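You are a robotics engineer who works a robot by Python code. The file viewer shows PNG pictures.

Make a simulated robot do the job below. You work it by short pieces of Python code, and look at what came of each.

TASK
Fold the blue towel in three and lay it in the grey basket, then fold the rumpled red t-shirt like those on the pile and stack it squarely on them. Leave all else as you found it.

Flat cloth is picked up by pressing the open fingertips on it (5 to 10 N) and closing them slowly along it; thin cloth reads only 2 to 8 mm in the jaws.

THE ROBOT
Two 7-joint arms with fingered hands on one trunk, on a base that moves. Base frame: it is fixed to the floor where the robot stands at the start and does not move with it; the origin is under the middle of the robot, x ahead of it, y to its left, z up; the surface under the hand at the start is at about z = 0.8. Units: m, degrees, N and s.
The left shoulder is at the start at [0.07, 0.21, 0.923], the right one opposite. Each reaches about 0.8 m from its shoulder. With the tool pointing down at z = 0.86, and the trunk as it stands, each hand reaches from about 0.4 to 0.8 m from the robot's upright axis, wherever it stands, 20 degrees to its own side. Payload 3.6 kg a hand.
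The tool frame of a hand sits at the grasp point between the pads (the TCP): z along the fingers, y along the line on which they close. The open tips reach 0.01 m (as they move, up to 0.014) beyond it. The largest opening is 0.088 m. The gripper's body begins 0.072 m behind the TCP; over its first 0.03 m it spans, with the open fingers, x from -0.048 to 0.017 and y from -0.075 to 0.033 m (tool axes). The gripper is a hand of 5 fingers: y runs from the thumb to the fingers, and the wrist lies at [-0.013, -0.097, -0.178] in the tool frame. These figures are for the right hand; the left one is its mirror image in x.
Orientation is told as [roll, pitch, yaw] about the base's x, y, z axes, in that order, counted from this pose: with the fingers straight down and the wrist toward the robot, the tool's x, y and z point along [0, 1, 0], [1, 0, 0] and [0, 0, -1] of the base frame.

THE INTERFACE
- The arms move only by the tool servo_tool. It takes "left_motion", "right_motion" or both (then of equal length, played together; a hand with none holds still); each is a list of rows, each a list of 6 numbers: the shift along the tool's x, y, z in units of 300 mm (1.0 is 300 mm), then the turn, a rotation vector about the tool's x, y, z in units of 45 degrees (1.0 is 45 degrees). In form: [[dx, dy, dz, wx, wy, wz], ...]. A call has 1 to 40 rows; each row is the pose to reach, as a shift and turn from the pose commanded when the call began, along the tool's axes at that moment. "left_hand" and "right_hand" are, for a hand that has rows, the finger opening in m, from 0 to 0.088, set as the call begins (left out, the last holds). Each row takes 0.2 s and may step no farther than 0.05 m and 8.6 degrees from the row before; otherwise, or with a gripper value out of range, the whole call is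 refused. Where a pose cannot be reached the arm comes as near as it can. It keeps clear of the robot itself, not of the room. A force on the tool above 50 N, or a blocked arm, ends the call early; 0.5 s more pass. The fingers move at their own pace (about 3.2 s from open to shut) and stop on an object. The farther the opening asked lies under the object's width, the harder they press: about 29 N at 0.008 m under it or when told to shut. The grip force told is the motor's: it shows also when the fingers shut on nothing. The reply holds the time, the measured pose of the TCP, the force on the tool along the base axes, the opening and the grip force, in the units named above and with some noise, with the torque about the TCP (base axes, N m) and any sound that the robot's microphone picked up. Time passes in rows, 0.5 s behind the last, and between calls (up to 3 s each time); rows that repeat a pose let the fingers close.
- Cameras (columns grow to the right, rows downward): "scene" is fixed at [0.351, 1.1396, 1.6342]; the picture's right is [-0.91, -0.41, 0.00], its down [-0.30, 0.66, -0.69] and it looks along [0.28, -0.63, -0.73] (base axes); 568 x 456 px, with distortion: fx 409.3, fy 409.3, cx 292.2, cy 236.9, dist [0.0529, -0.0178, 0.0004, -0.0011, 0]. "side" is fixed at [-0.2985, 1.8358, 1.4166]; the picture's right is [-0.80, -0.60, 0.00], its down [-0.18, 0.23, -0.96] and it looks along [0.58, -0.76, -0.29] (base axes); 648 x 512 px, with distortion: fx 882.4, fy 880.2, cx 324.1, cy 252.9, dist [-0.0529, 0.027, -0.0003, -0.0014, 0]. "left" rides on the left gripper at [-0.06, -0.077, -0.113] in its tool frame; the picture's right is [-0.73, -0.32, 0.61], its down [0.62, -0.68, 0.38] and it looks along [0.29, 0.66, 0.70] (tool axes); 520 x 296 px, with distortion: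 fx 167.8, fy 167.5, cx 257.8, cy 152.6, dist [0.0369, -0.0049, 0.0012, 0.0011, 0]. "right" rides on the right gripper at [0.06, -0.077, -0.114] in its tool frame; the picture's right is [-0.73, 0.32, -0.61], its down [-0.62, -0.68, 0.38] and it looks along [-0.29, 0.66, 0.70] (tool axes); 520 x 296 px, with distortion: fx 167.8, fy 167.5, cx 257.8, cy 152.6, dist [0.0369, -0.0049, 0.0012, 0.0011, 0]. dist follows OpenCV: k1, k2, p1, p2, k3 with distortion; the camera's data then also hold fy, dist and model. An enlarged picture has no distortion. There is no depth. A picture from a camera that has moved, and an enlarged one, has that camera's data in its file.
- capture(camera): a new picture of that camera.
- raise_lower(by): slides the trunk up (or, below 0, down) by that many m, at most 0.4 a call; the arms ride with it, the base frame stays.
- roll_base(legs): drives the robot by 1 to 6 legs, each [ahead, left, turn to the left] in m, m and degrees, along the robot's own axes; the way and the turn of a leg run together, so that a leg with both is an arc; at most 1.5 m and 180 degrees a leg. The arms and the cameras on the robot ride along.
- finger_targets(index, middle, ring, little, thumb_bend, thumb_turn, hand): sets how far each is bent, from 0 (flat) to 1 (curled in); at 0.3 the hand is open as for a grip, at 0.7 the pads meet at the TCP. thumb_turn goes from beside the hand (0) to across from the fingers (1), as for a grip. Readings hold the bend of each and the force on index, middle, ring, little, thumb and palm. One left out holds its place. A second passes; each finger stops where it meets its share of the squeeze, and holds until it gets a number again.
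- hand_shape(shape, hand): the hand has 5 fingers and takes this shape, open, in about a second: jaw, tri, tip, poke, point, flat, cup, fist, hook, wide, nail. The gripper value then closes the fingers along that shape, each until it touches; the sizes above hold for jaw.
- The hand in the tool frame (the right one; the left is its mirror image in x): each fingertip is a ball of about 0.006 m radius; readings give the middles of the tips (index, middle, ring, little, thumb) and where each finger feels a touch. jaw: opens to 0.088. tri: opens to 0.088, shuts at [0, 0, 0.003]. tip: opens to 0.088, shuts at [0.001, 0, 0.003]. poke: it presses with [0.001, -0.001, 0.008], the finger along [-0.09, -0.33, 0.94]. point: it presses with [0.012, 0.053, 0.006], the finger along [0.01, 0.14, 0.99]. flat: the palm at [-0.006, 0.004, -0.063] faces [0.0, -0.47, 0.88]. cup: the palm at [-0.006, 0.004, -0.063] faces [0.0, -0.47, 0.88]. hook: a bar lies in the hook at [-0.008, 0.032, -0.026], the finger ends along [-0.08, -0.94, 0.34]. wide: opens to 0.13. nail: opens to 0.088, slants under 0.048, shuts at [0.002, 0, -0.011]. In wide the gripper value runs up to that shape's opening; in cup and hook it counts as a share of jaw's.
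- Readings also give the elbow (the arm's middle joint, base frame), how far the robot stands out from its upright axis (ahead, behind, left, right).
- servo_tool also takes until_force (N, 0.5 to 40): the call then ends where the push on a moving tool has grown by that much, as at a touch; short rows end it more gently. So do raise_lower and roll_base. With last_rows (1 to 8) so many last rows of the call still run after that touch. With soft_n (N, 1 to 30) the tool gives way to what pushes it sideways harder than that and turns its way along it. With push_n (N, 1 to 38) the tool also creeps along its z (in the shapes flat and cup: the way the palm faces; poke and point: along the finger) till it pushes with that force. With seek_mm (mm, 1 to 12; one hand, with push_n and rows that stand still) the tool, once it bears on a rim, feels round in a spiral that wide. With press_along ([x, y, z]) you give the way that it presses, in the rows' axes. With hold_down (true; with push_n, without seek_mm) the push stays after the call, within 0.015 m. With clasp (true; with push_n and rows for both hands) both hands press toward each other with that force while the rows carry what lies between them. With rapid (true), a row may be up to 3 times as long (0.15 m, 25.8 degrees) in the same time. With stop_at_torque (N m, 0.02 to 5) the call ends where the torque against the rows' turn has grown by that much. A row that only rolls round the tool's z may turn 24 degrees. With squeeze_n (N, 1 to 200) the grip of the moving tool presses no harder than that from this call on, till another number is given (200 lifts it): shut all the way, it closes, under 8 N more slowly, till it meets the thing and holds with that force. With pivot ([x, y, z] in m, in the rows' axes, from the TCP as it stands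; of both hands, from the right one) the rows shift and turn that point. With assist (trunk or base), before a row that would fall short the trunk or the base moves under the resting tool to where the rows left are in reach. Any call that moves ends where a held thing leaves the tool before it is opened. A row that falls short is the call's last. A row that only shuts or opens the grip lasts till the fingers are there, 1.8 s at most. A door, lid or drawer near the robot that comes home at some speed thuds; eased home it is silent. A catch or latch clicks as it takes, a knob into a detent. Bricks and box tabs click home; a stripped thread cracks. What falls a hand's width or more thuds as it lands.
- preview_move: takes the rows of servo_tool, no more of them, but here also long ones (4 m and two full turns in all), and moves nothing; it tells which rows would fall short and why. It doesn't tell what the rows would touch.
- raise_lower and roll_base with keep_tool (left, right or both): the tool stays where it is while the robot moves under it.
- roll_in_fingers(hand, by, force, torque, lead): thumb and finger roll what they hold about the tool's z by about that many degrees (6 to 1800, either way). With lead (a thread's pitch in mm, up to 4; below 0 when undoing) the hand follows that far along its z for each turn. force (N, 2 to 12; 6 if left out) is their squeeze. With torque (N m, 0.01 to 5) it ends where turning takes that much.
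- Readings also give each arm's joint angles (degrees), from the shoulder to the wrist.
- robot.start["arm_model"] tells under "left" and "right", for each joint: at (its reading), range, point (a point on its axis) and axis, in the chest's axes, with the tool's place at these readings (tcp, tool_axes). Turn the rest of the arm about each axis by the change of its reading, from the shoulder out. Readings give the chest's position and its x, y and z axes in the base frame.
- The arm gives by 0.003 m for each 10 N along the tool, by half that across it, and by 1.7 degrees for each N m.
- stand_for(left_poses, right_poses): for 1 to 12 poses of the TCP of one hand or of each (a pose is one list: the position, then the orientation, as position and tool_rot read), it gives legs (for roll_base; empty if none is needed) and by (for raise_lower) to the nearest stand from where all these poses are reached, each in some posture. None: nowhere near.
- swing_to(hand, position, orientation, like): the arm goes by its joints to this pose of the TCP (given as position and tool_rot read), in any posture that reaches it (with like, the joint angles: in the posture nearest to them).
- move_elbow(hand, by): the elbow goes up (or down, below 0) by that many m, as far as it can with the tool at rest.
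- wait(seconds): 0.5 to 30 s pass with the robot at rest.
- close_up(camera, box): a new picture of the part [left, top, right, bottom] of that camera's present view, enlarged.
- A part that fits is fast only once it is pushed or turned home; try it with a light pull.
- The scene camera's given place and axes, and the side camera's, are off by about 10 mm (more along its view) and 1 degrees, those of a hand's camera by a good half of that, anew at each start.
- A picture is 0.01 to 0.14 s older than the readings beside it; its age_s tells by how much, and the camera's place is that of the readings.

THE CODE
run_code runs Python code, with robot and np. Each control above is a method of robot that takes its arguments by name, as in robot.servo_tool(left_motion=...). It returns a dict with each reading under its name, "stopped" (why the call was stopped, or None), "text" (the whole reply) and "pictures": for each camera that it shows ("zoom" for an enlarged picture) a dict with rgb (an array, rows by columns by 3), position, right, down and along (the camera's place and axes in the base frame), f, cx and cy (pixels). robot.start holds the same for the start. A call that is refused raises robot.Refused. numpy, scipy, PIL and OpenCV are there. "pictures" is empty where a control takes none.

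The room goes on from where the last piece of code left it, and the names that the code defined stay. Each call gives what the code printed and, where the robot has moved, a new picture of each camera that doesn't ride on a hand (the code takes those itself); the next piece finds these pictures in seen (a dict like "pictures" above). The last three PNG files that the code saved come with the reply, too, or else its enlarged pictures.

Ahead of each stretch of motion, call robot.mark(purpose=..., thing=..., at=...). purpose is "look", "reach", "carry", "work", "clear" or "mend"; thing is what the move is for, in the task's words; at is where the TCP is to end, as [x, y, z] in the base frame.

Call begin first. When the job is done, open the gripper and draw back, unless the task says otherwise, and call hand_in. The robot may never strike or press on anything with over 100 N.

Request:
begin()

```text
The code runs in /workdir/runs/start0.
time: 0.0
left_position: [0.5321, 0.1995, 0.967]
left_tool_rot: [0.0, 0.1, 0.0]
left_ft_force: [0.0, 0.0, 0.0]
left_ft_torque: [0.0, 0.0, 0.0]
left_opening: 0.0876
left_finger_force: 0.1
left_shape: jaw
left_bend: [0.3, 0.3, 0.3, 0.3, 0.3, 0.97]
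left_finger forces: [0.0, 0.1, 0.0, 0.1, 0.0, 0.0]
left_fingertips: [[-0.0053, 0.0499, 0.0022], [0.0095, 0.0504, 0.0032], [0.0226, 0.05, 0.0001], [0.0362, 0.0483, -0.0157], [0.0007, -0.0509, 0.0012]]
left_joint angles: [145.4, 44.3, -122.5, 100.9, 99.9, -68.9, 51.0]
left_elbow: [0.217, 0.407, 1.109]
right_position: [0.5034, -0.2639, 0.9845]
right_tool_rot: [0.0, 0.0, 0.0]
right_ft_force: [0.0, 0.0, 0.0]
right_ft_torque: [0.0, 0.0, 0.0]
right_opening: 0.0876
right_finger_force: 0.0
right_shape: jaw
right_bend: [0.3, 0.3, 0.3, 0.3, 0.3, 0.97]
right_finger forces: [0.0, 0.0, 0.1, 0.0, 0.0, 0.1]
right_fingertips: [[0.0056, 0.0491, 0.0022], [-0.0087, 0.0501, 0.003], [-0.0234, 0.0496, -0.0004], [-0.0359, 0.0478, -0.0161], [0.0001, -0.0497, 0.0004]]
right_joint angles: [-13.5, 135.3, 32.6, 103.3, 113.5, -59.8, 38.2]
right_elbow: [0.147, -0.415, 1.14]
trunk travel left (down, up): [-0.459, 0.481]
robot x, y, heading: [-0.0018, -0.0011, 0.1]
stands out: [0.6, 0.27, 0.48, 0.49]
chest position: [0.0021, -0.0001, 0.923]
chest axes: [[1.0, 0.0, -0.0023], [0.0, 1.0, 0.0001], [0.0023, -0.0001, 1.0]]
at 0 s; pictures: scene, side
```

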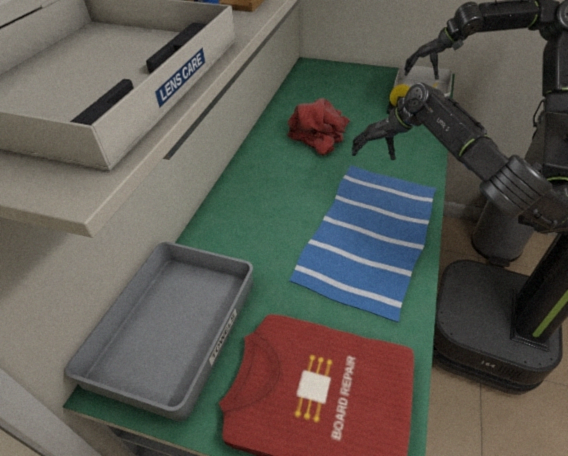

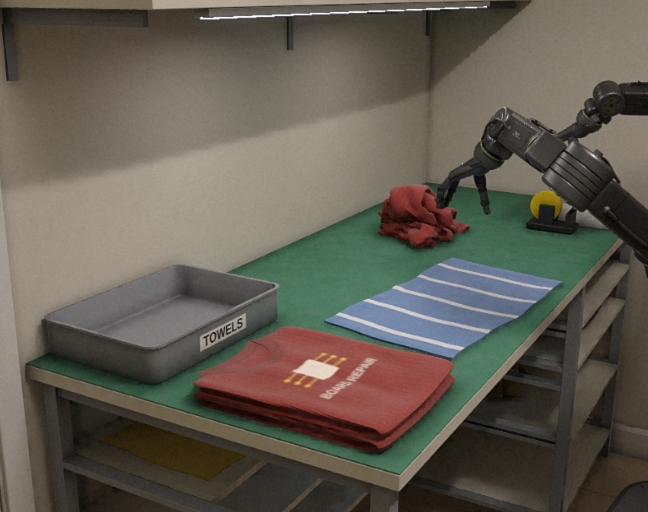

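```python
import numpy as np, cv2
from PIL import Image
print(robot.start.keys())
for k,v in robot.start['pictures'].items():
    print(k, {a:b for a,b in v.items() if a!='rgb'})
print(robot.start['arm_model'])
def save(p,name,scale=1):
    im=Image.fromarray(np.asarray(p['rgb']).astype(np.uint8))
    if scale!=1: im=im.resize((int(im.width*scale),int(im.height*scale)),Image.LANCZOS)
    im.save(name)
L=robot.capture(camera='left')['pictures']['left']
R=robot.capture(camera='right')['pictures']['right']
save(L,'L0.png',2);save(R,'R0.png',2)
print({a:b for a,b in L.items() if a!='rgb'})
z=robot.close_up(camera='scene',box=[200,290,440,456])
print(z['text'])
save(z['pictures']['zoom'],'z0.png')
```

```text
dict_keys(['stopped', 'text', 'time', 'left_position', 'left_tool_rot', 'left_ft_force', 'left_ft_torque', 'left_opening', 'left_finger_force', 'left_shape', 'left_bend', 'left_finger forces', 'left_fingertips', 'left_joint angles', 'left_elbow', 'right_position', 'right_tool_rot', 'right_ft_force', 'right_ft_torque', 'right_opening', 'right_finger_force', 'right_shape', 'right_bend', 'right_finger forces', 'right_fingertips', 'right_joint angles', 'right_elbow', 'trunk travel left (down, up)', 'robot x, y, heading', 'stands out', 'chest position', 'chest axes', 'pictures', 'arm_model'])
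scene {'position': array([0.351 , 1.1396, 1.6342]), 'right': array([-0.9114, -0.4115,  0.    ]), 'down': array([-0.299 ,  0.6622, -0.6871]), 'along': array([ 0.2828, -0.6262, -0.7266]), 'f': 409.3, 'cx': 292.2, 'cy': 236.9, 'fy': 409.3, 'dist': array([ 0.0529, -0.0178,  0.0004, -0.0011,  0.    ]), 'model': 'radial', 'age_s': 0.057}
right {'position': array([ 0.4258, -0.204 ,  1.0992]), 'right': array([ 0.3238, -0.7258,  0.6069]), 'down': array([-0.682 , -0.6237, -0.3819]), 'along': array([ 0.6558, -0.2902, -0.6969]), 'f': 167.8, 'cx': 257.8, 'cy': 152.6, 'fy': 167.5, 'dist': array([ 0.0369, -0.0049,  0.0012,  0.0011,  0.    ]), 'model': 'radial', 'age_s': 0.021}
left {'position': array([0.4546, 0.1394, 1.0807]), 'right': array([-0.3245, -0.7269, -0.6053]), 'down': array([-0.6825,  0.623 , -0.3823]), 'along': array([ 0.6549,  0.289 , -0.6982]), 'f': 167.8, 'cx': 257.8, 'cy': 152.6, 'fy': 167.5, 'dist': array([ 0.0369, -0.0049,  0.0012,  0.0011,  0.    ]), 'model': 'radial', 'age_s': 0.034}
side {'position': array([-0.2985,  1.8358,  1.4166]), 'right': array([-0.7985, -0.6019,  0.    ]), 'down': array([-0.1753,  0.2325, -0.9567]), 'along': array([ 0.5759, -0.7639, -0.2912]), 'f': 882.4, 'cx': 324.1, 'cy': 252.9, 'fy': 880.2, 'dist': array([-0.0529,  0.027 , -0.0003, -0.0014,  0.    ]), 'model': 'radial', 'age_s': 0.04}
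{'left': {'at': [145.39, 44.26, -122.46, 100.88, 99.9, -68.85, 51.05], 'range': [[-66.0, 170.0], [-23.0, 147.0], [-147.0, 147.0], [2.0, 144.0], [-164.0, 164.0], [-81.0, 81.0], [-172.0, 172.0]], 'point': [[0.0679, 0.1425, 0.0003], [0.0679, 0.2104, 0.0003], [0.1052, 0.2747, 0.0546], [0.2148, 0.4069, 0.1867], [0.2945, 0.356, 0.2108], [0.4302, 0.2124, 0.2241], [0.4635, 0.2124, 0.1802]], 'axis': [[0.0, -1.0, 0.0001], [-0.8244, 0.0001, 0.566], [-0.4054, -0.698, -0.5903], [0.4836, 0.3843, -0.7864], [-0.6853, 0.7252, -0.0671], [-0.6196, -0.6289, -0.4697], [-0.6042, 0.0002, 0.7968]], 'slides': [False, False, False, False, False, False, False], 'tcp': [0.5276, 0.1998, 0.0465], 'tool_axes': [[-0.0001, 1.0, -0.0003], [1.0, 0.0001, 0.003], [0.003, -0.0003, -1.0]]}, 'right': {'at': [-13.46, 135.29, 32.62, 103.34, 113.54, -59.81, 38.25], 'range': [[-66.0, 170.0], [-23.0, 147.0], [-147.0, 147.0], [2.0, 144.0], [-164.0, 164.0], [-81.0, 81.0], [-172.0, 172.0]], 'point': [[0.0679, -0.1422, 0.0003], [0.0679, -0.2102, 0.0003], [0.0829, -0.2749, 0.064], [0.1445, -0.4148, 0.2176], [0.234, -0.3823, 0.2393], [0.4013, -0.2763, 0.2414], [0.4345, -0.2763, 0.1976]], 'axis': [[0.0, -1.0, 0.0001], [-0.9731, 0.0, 0.2305], [0.1638, -0.7034, 0.6916], [-0.3879, 0.5987, 0.7008], [0.8448, 0.535, 0.0105], [0.4929, -0.7856, 0.3741], [0.605, 0.0004, -0.7962]], 'slides': [False, False, False, False, False, False, False], 'tcp': [0.4989, -0.2636, 0.064], 'tool_axes': [[0.0, 1.0, 0.0005], [1.0, 0.0, 0.004], [0.004, 0.0005, -1.0]]}}
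{'position': array([0.4546, 0.1394, 1.0807]), 'right': array([-0.3245, -0.7269, -0.6053]), 'down': array([-0.6825,  0.623 , -0.3823]), 'along': array([ 0.6549,  0.289 , -0.6982]), 'f': 167.8, 'cx': 257.8, 'cy': 152.6, 'fy': 167.5, 'dist': array([ 0.0369, -0.0049,  0.0012,  0.0011,  0.    ]), 'model': 'radial', 'age_s': 0.034}
2.38 times; it has an f, cx and cy of its own
at 0 s; pictures: L0.png, R0.png, z0.png
```

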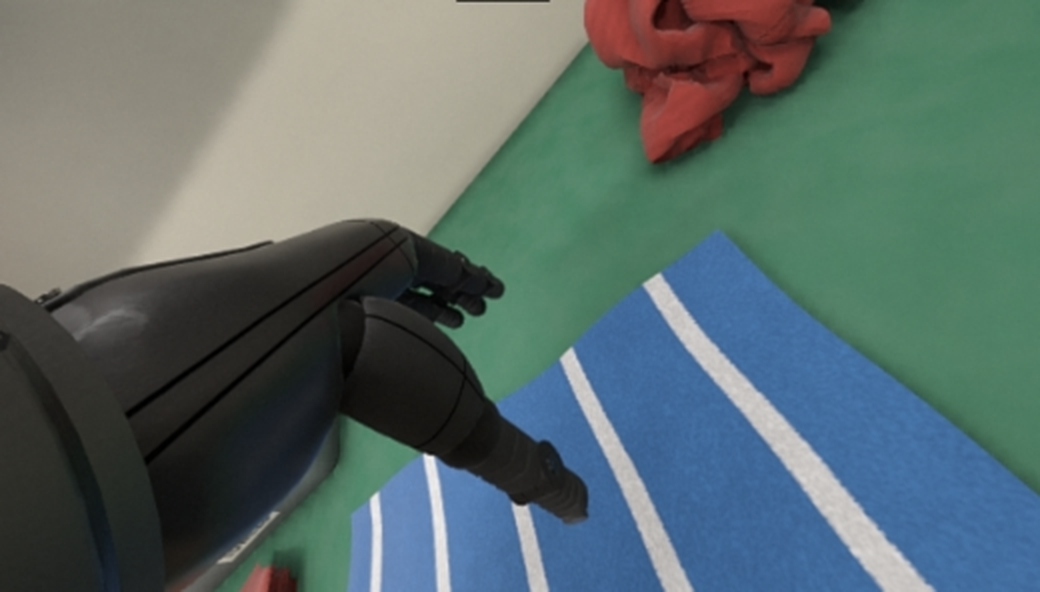

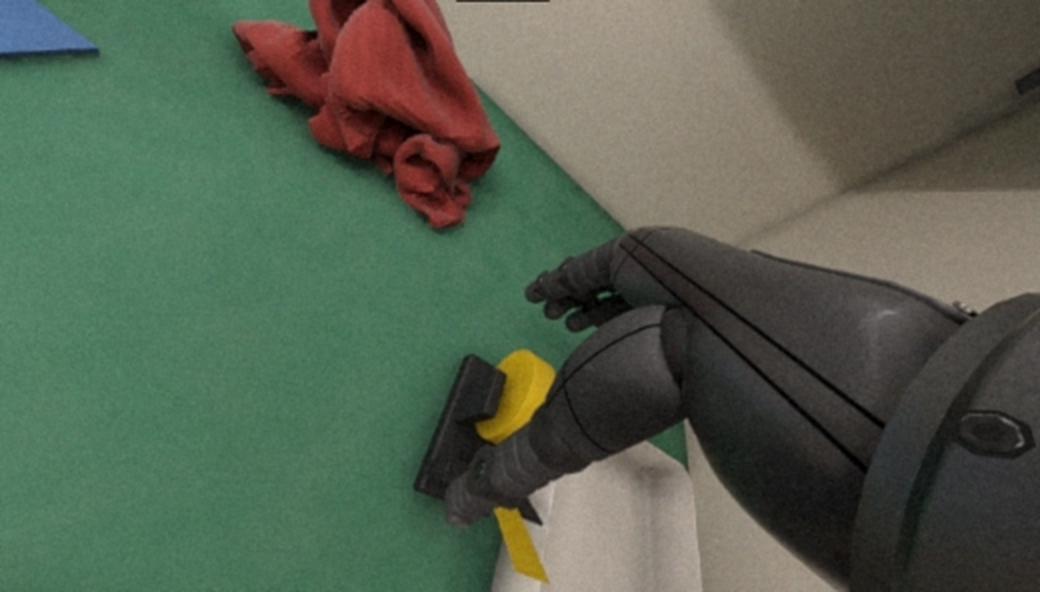

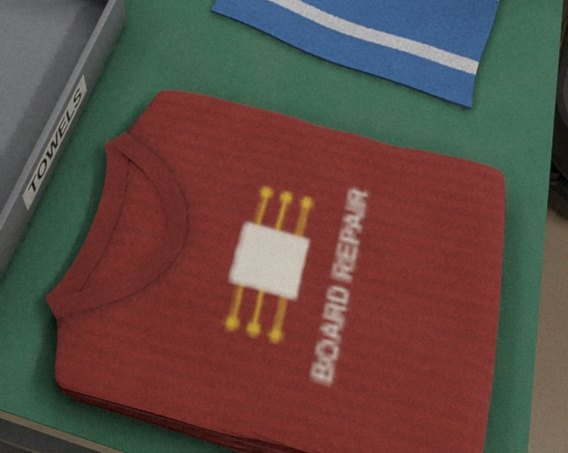

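```python
from scipy.spatial.transform import Rotation as Rot
def Kd(p):
    K=np.array([[p['f'],0,p['cx']],[0,p.get('fy',p['f']),p['cy']],[0,0,1.]])
    d=np.array(p.get('dist',np.zeros(5)),float)
    return K,d
def camR(p): return np.array([p['right'],p['down'],p['along']],float)
def proj(p,P):
    P=np.atleast_2d(np.array(P,float)); Rm=camR(p)
    X=(P-p['position'])@Rm.T
    x=X[:,0]/X[:,2];y=X[:,1]/X[:,2]
    K,d=Kd(p); r2=x*x+y*y
    rad=1+d[0]*r2+d[1]*r2**2+d[4]*r2**3
    xd=x*rad+2*d[2]*x*y+d[3]*(r2+2*x*x); yd=y*rad+d[2]*(r2+2*y*y)+2*d[3]*x*y
    uv=np.c_[K[0,0]*xd+K[0,2],K[1,1]*yd+K[1,2]]
    uv[(X[:,2]<=0.01)|(r2>4.5)]=-1e4
    return uv
def ray(p,uv):
    K,d=Kd(p)
    n=cv2.undistortPoints(np.array(uv,float).reshape(-1,1,2),K,d).reshape(-1,2)
    v=np.c_[n,np.ones(len(n))]@camR(p)
    return v/np.linalg.norm(v,axis=1)[:,None]
def onz(p,uv,z):
    v=ray(p,uv); t=(z-p['position'][2])/v[:,2]
    return p['position']+v*t[:,None]
def tri(obs):
    A=np.zeros((3,3));b=np.zeros(3)
    for p,uv in obs:
        v=ray(p,uv)[0];M=np.eye(3)-np.outer(v,v);A+=M;b+=M@p['position']
    X=np.linalg.solve(A,b)
    return X,[np.round(proj(p,X)[0]-uv,1) for p,uv in obs]
def top(p,z,xr=(0.2,1.1),yr=(-0.6,1.2),res=0.0015,grid=True):
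    # image up = +x, image left = +y
    xs=np.arange(xr[1],xr[0],-res); ys=np.arange(yr[1],yr[0],-res)
    X,Y=np.meshgrid(xs,ys,indexing='ij')
    uv=proj(p,np.c_[X.ravel(),Y.ravel(),np.full(X.size,z)]).astype(np.float32)
    im=cv2.remap(np.asarray(p['rgb']).astype(np.uint8),uv[:,0].reshape(X.shape),uv[:,1].reshape(X.shape),cv2.INTER_CUBIC)
    im=np.ascontiguousarray(im)
    if grid:
        ov=im.copy()
        for x in np.arange(np.ceil(xr[0]*10)/10,xr[1],0.1):
            r=int(round((xr[1]-x)/res)); cv2.line(ov,(0,r),(im.shape[1],r),(255,255,255),1)
        for y in np.arange(np.ceil(yr[0]*10)/10,yr[1],0.1):
            c=int(round((yr[1]-y)/res)); cv2.line(ov,(c,0),(c,im.shape[0]),(255,255,255),1)
        im=cv2.addWeighted(ov,0.3,im,0.7,0)
        for x in np.arange(np.ceil(xr[0]*10)/10,xr[1],0.1):
            r=int(round((xr[1]-x)/res)); cv2.putText(im,'%.1f'%x,(2,r-2),0,0.4,(255,255,0),1)
        for y in np.arange(np.ceil(yr[0]*10)/10,yr[1],0.1):
            c=int(round((yr[1]-y)/res)); cv2.putText(im,'%.1f'%y,(c+2,12),0,0.4,(255,255,0),1)
    return im
def sv(im,name): Image.fromarray(im).save(name)
S0=robot.start['pictures']['scene'];D0=robot.start['pictures']['side']
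sv(top(S0,0.8,yr=(-0.8,1.2)),'t1.png');sv(top(D0,0.8,yr=(-0.8,1.2)),'t2.png')
sv(np.vstack([top(L,0.8,yr=(-0.8,1.2),res=0.002),top(R,0.8,yr=(-0.8,1.2),res=0.002)]),'t3.png')
for a,b in [((291,280),(325,321)),((399,320),(452,358)),((436,188),(563,283)),((350,167),(452,258)),((64,406),(27,365))]:
    print(tri([(S0,a),(D0,b)]))
```

```text
(array([0.62334925, 0.58249764, 0.812744  ]), [array([-6.4,  2.6]), array([ 8.8, -2.2])])
(array([0.3498509 , 0.58597661, 0.81306521]), [array([-7. ,  3.3]), array([ 9.3, -4. ])])
(array([0.36193095, 0.07646878, 0.80981691]), [array([-5.1,  3.2]), array([ 6.6, -4.5])])
(array([0.63482279, 0.08215557, 0.81342045]), [array([-3.8,  2.2]), array([ 5.2, -2.7])])
(array([0.91207505, 1.0385107 , 0.79864639]), [array([-9.3,  2.4]), array([9.5, 1.9])])
at 0 s; pictures: t1.png, t2.png, t3.png
```

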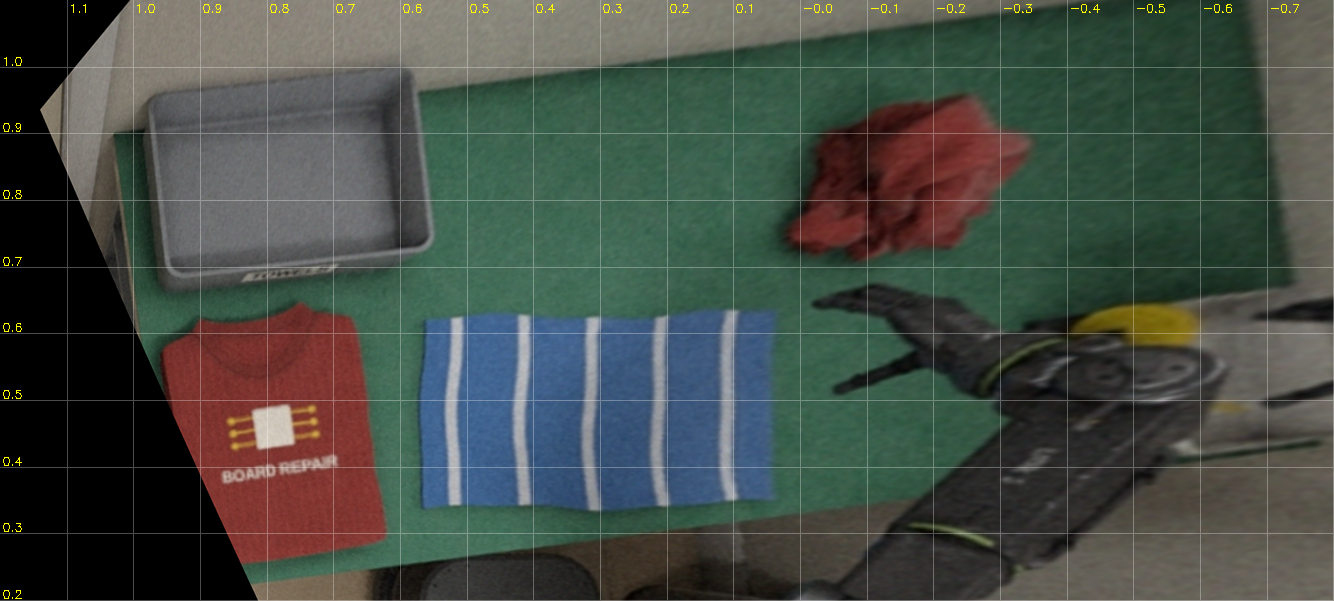

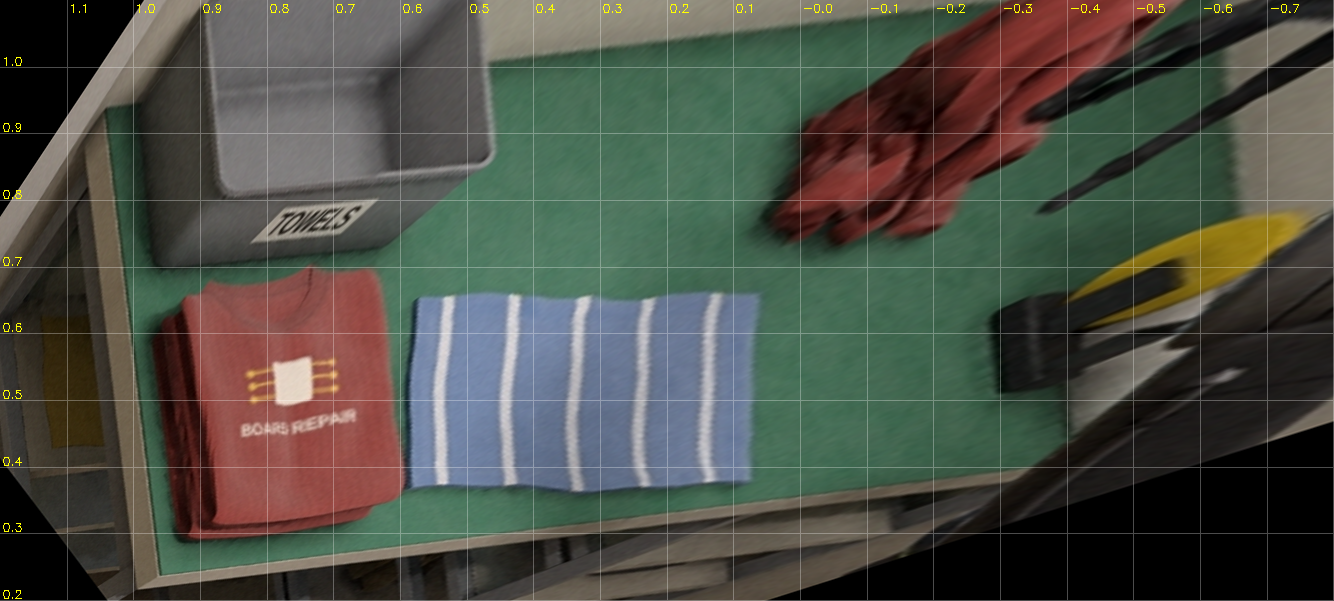

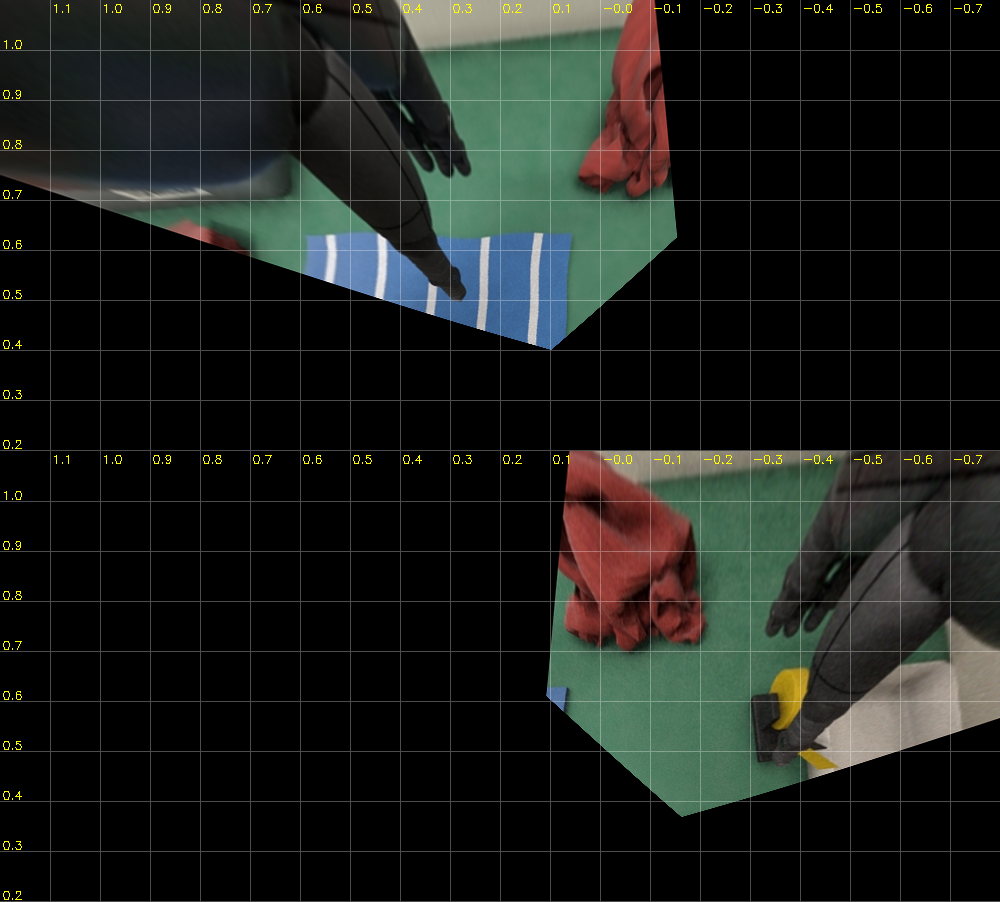

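```python
def zoom(cam,box,name=None,scale=1):
    z=robot.close_up(camera=cam,box=[int(b) for b in box])['pictures']['zoom']
    if name: save(z,name,scale)
    return z
Z1=zoom('scene',[330,20,480,170],'a.png',2)
Z2=zoom('side',[420,130,600,270],'b.png',1.6)
Z3=zoom('side',[180,300,470,480],'c.png',1.6)
for z in (Z1,Z2,Z3): print(z['rgb'].shape,{a:b for a,b in z.items() if a!='rgb'})
```

```text
(453, 568, 3) {'position': array([0.351 , 1.1396, 1.6342]), 'right': array([-0.9114, -0.4115,  0.    ]), 'down': array([-0.299 ,  0.6622, -0.6871]), 'along': array([ 0.2828, -0.6262, -0.7266]), 'f': 1253.8, 'cx': -58.3, 'cy': 656.0, 'age_s': 0.057}
(513, 648, 3) {'position': array([-0.2985,  1.8358,  1.4166]), 'right': array([-0.7985, -0.6019,  0.    ]), 'down': array([-0.1753,  0.2325, -0.9567]), 'along': array([ 0.5759, -0.7639, -0.2912]), 'f': 3143.6, 'cx': -342.1, 'cy': 446.7, 'age_s': 0.04}
(513, 648, 3) {'position': array([-0.2985,  1.8358,  1.4166]), 'right': array([-0.7985, -0.6019,  0.    ]), 'down': array([-0.1753,  0.2325, -0.9567]), 'along': array([ 0.5759, -0.7639, -0.2912]), 'f': 1961.9, 'cx': 321.5, 'cy': -50.5, 'age_s': 0.04}
at 0 s; pictures: a.png, b.png, c.png
```

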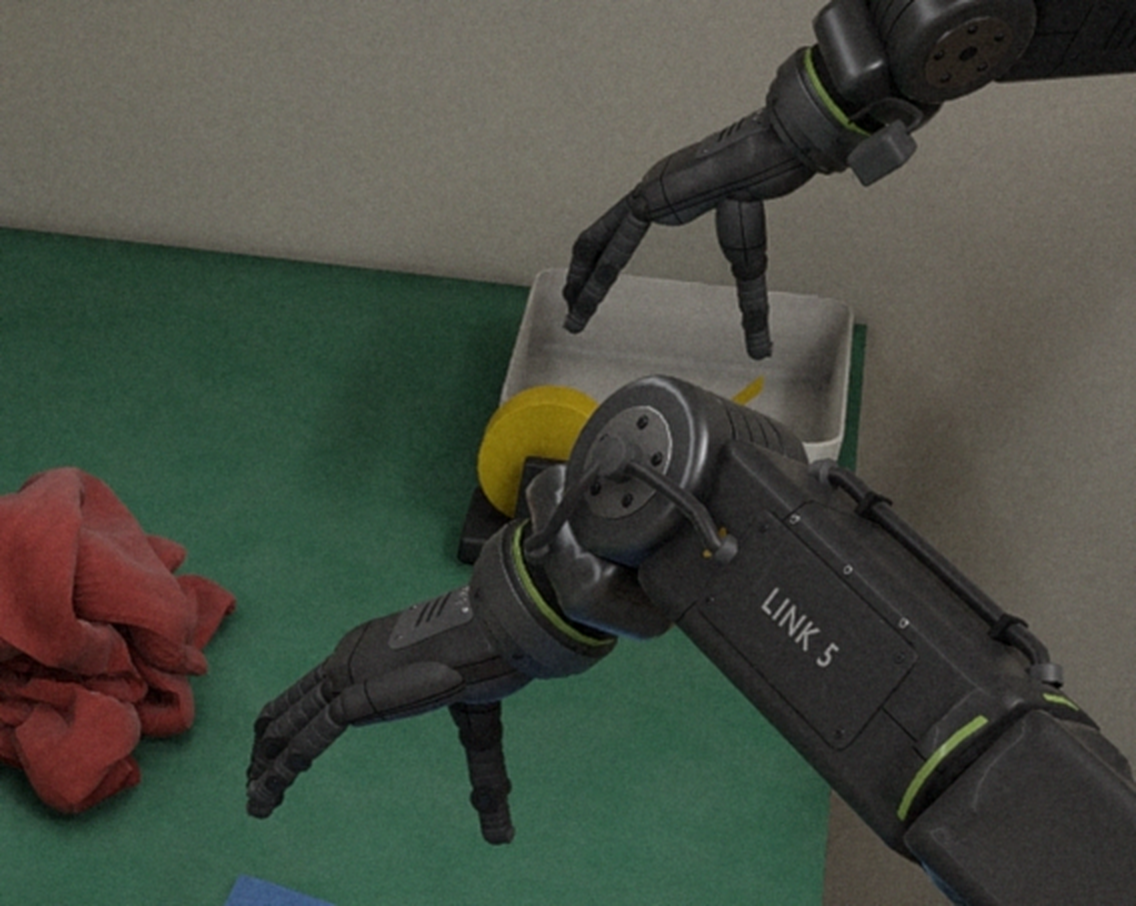

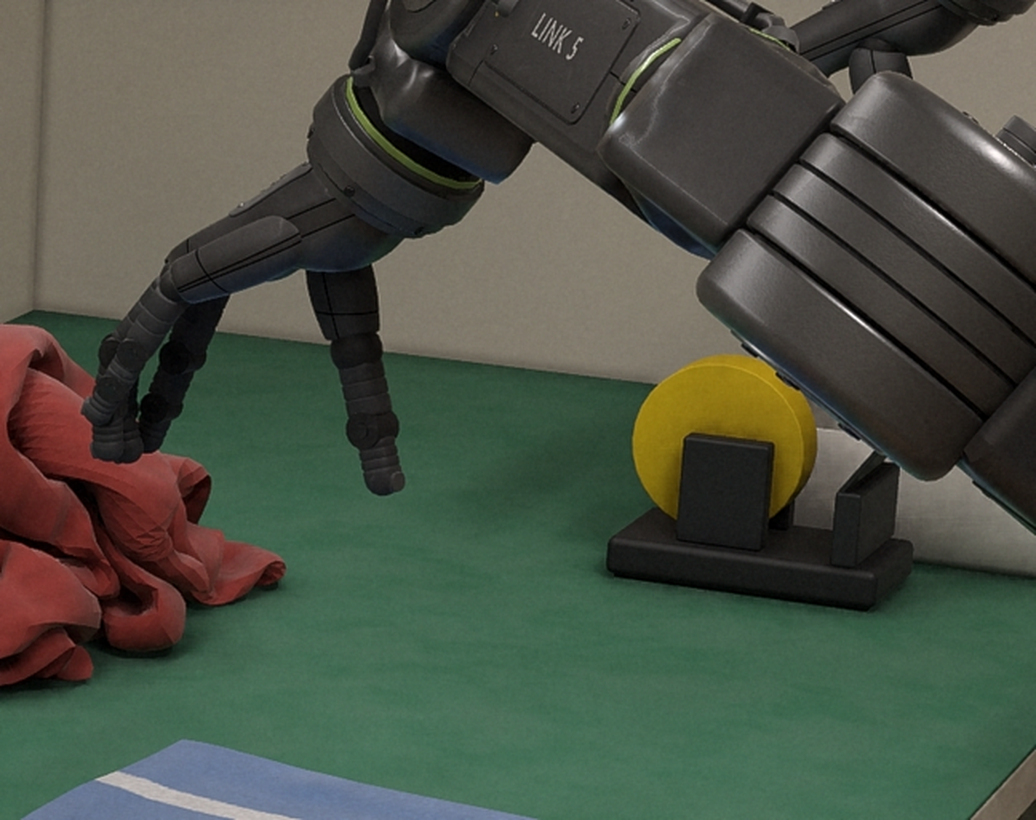

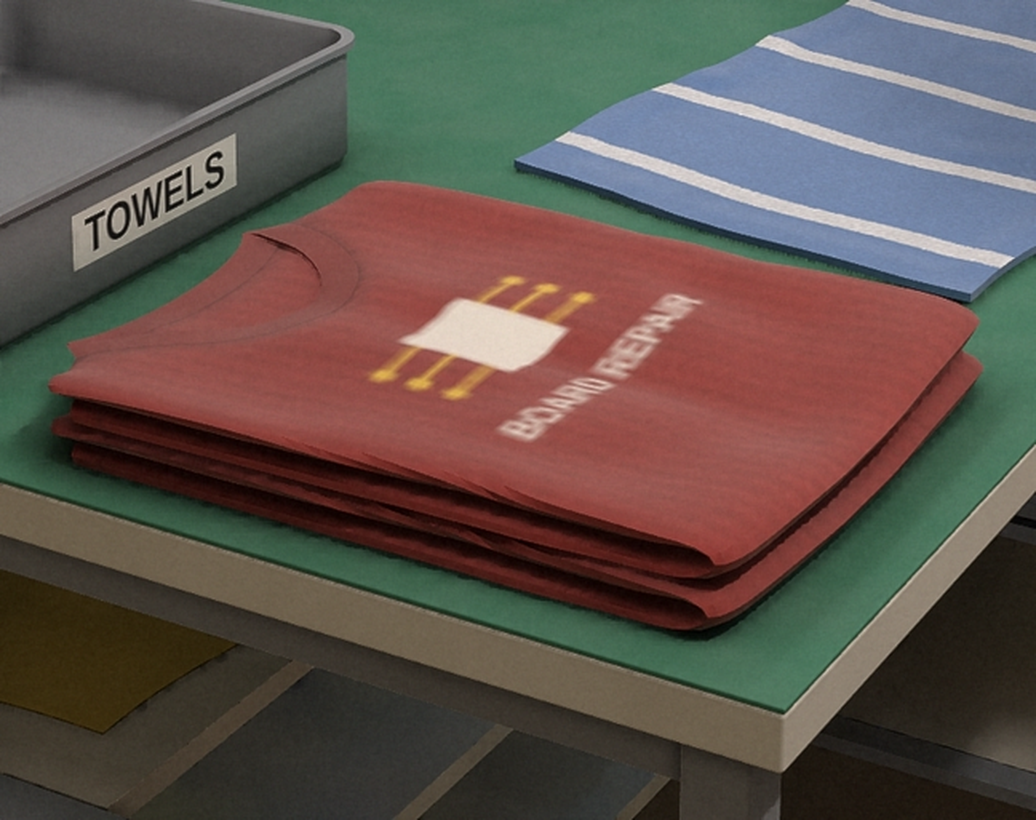

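```python
Z4=zoom('side',[300,380,460,470],'a.png',1.8)
Z5=zoom('side',[185,350,305,440],'b.png',1.8)
Z6=zoom('scene',[275,90,365,162],'c.png',1.8)
```

```text
at 0 s; pictures: a.png, b.png, c.png
```

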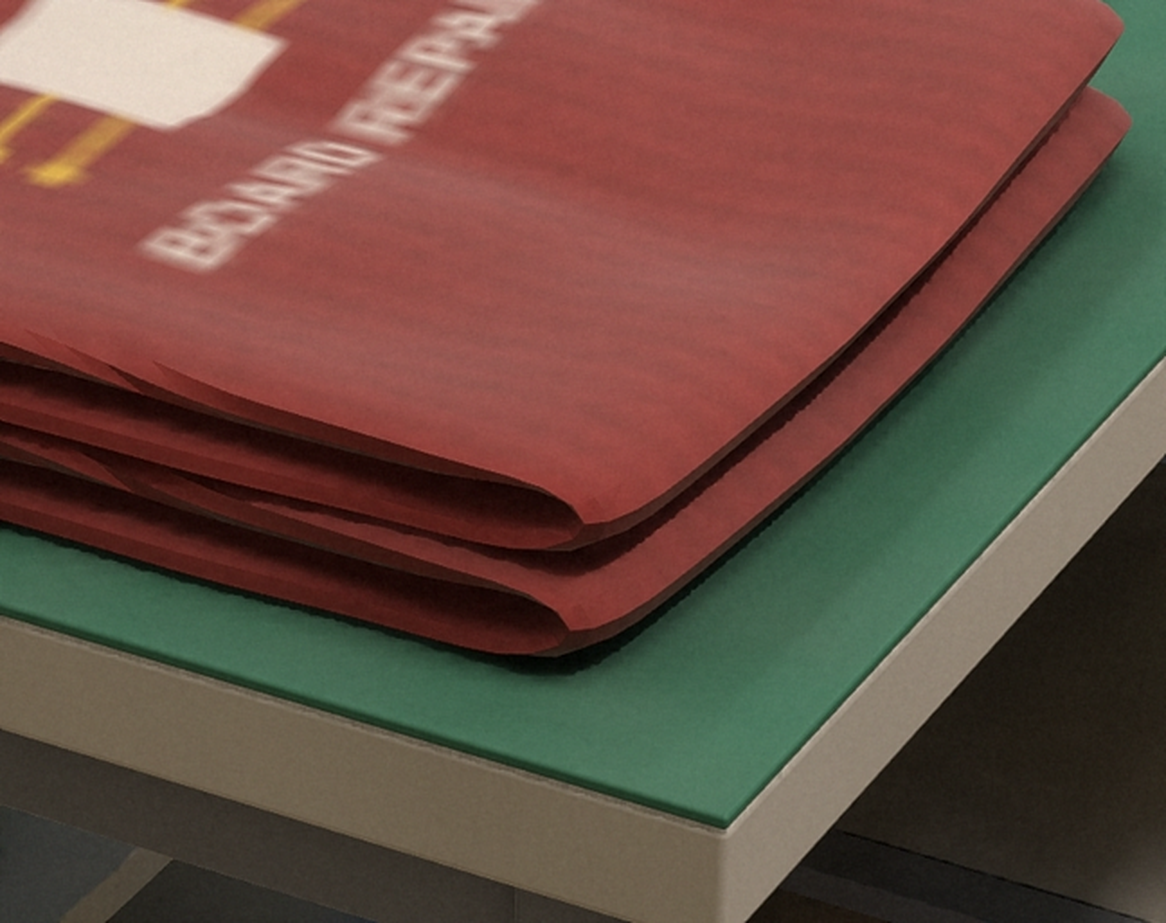

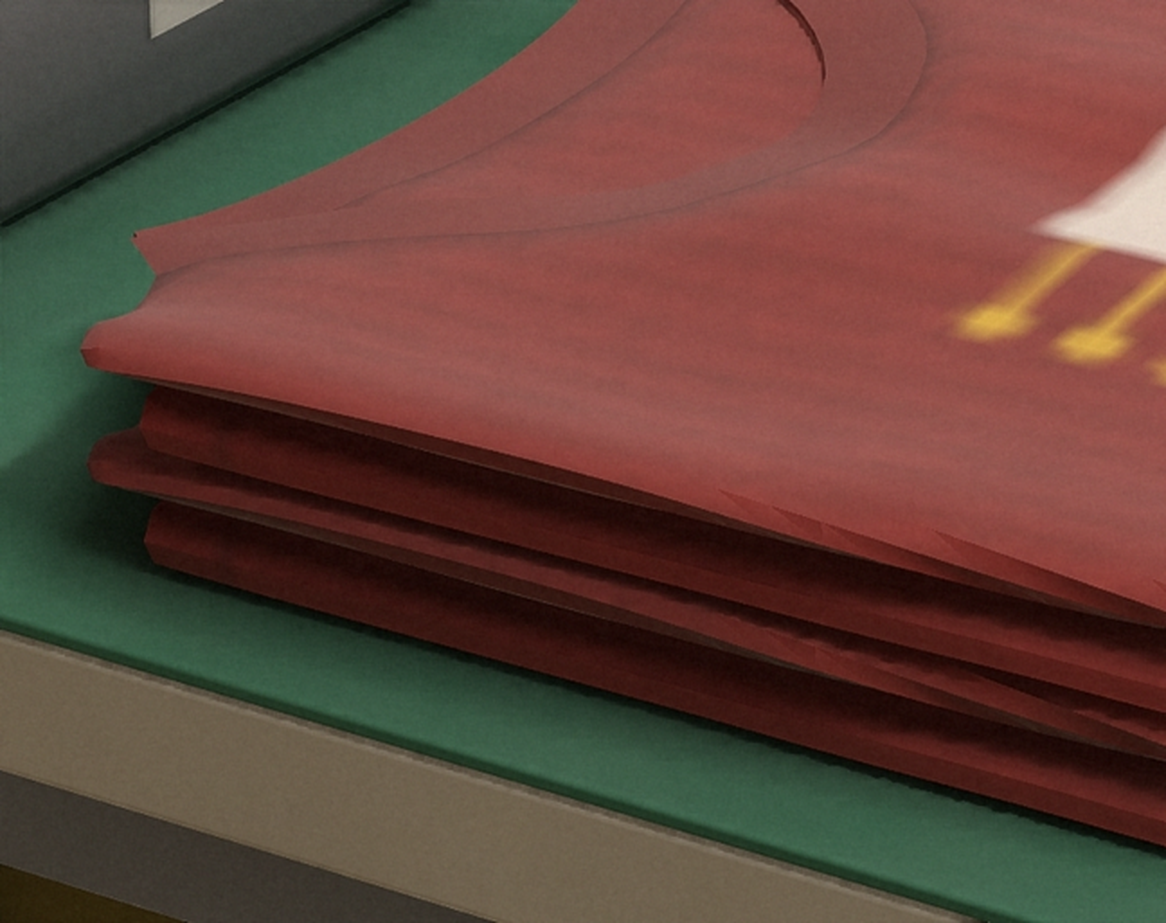

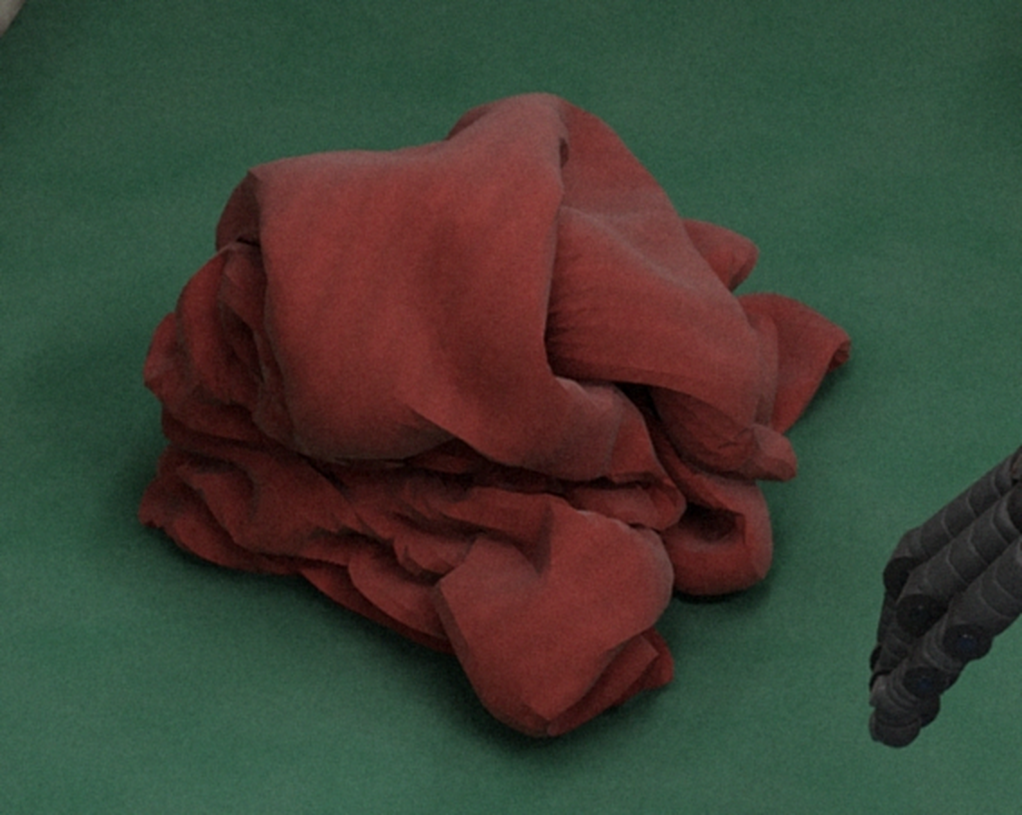

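```python
Z7=zoom('side',[315,220,575,400],'a.png',1.8)
Z8=zoom('scene',[260,155,470,325],'b.png',1.8)
Z9=zoom('side',[365,170,485,260],'c.png',1.8)
```

```text
at 0 s; pictures: a.png, b.png, c.png
```

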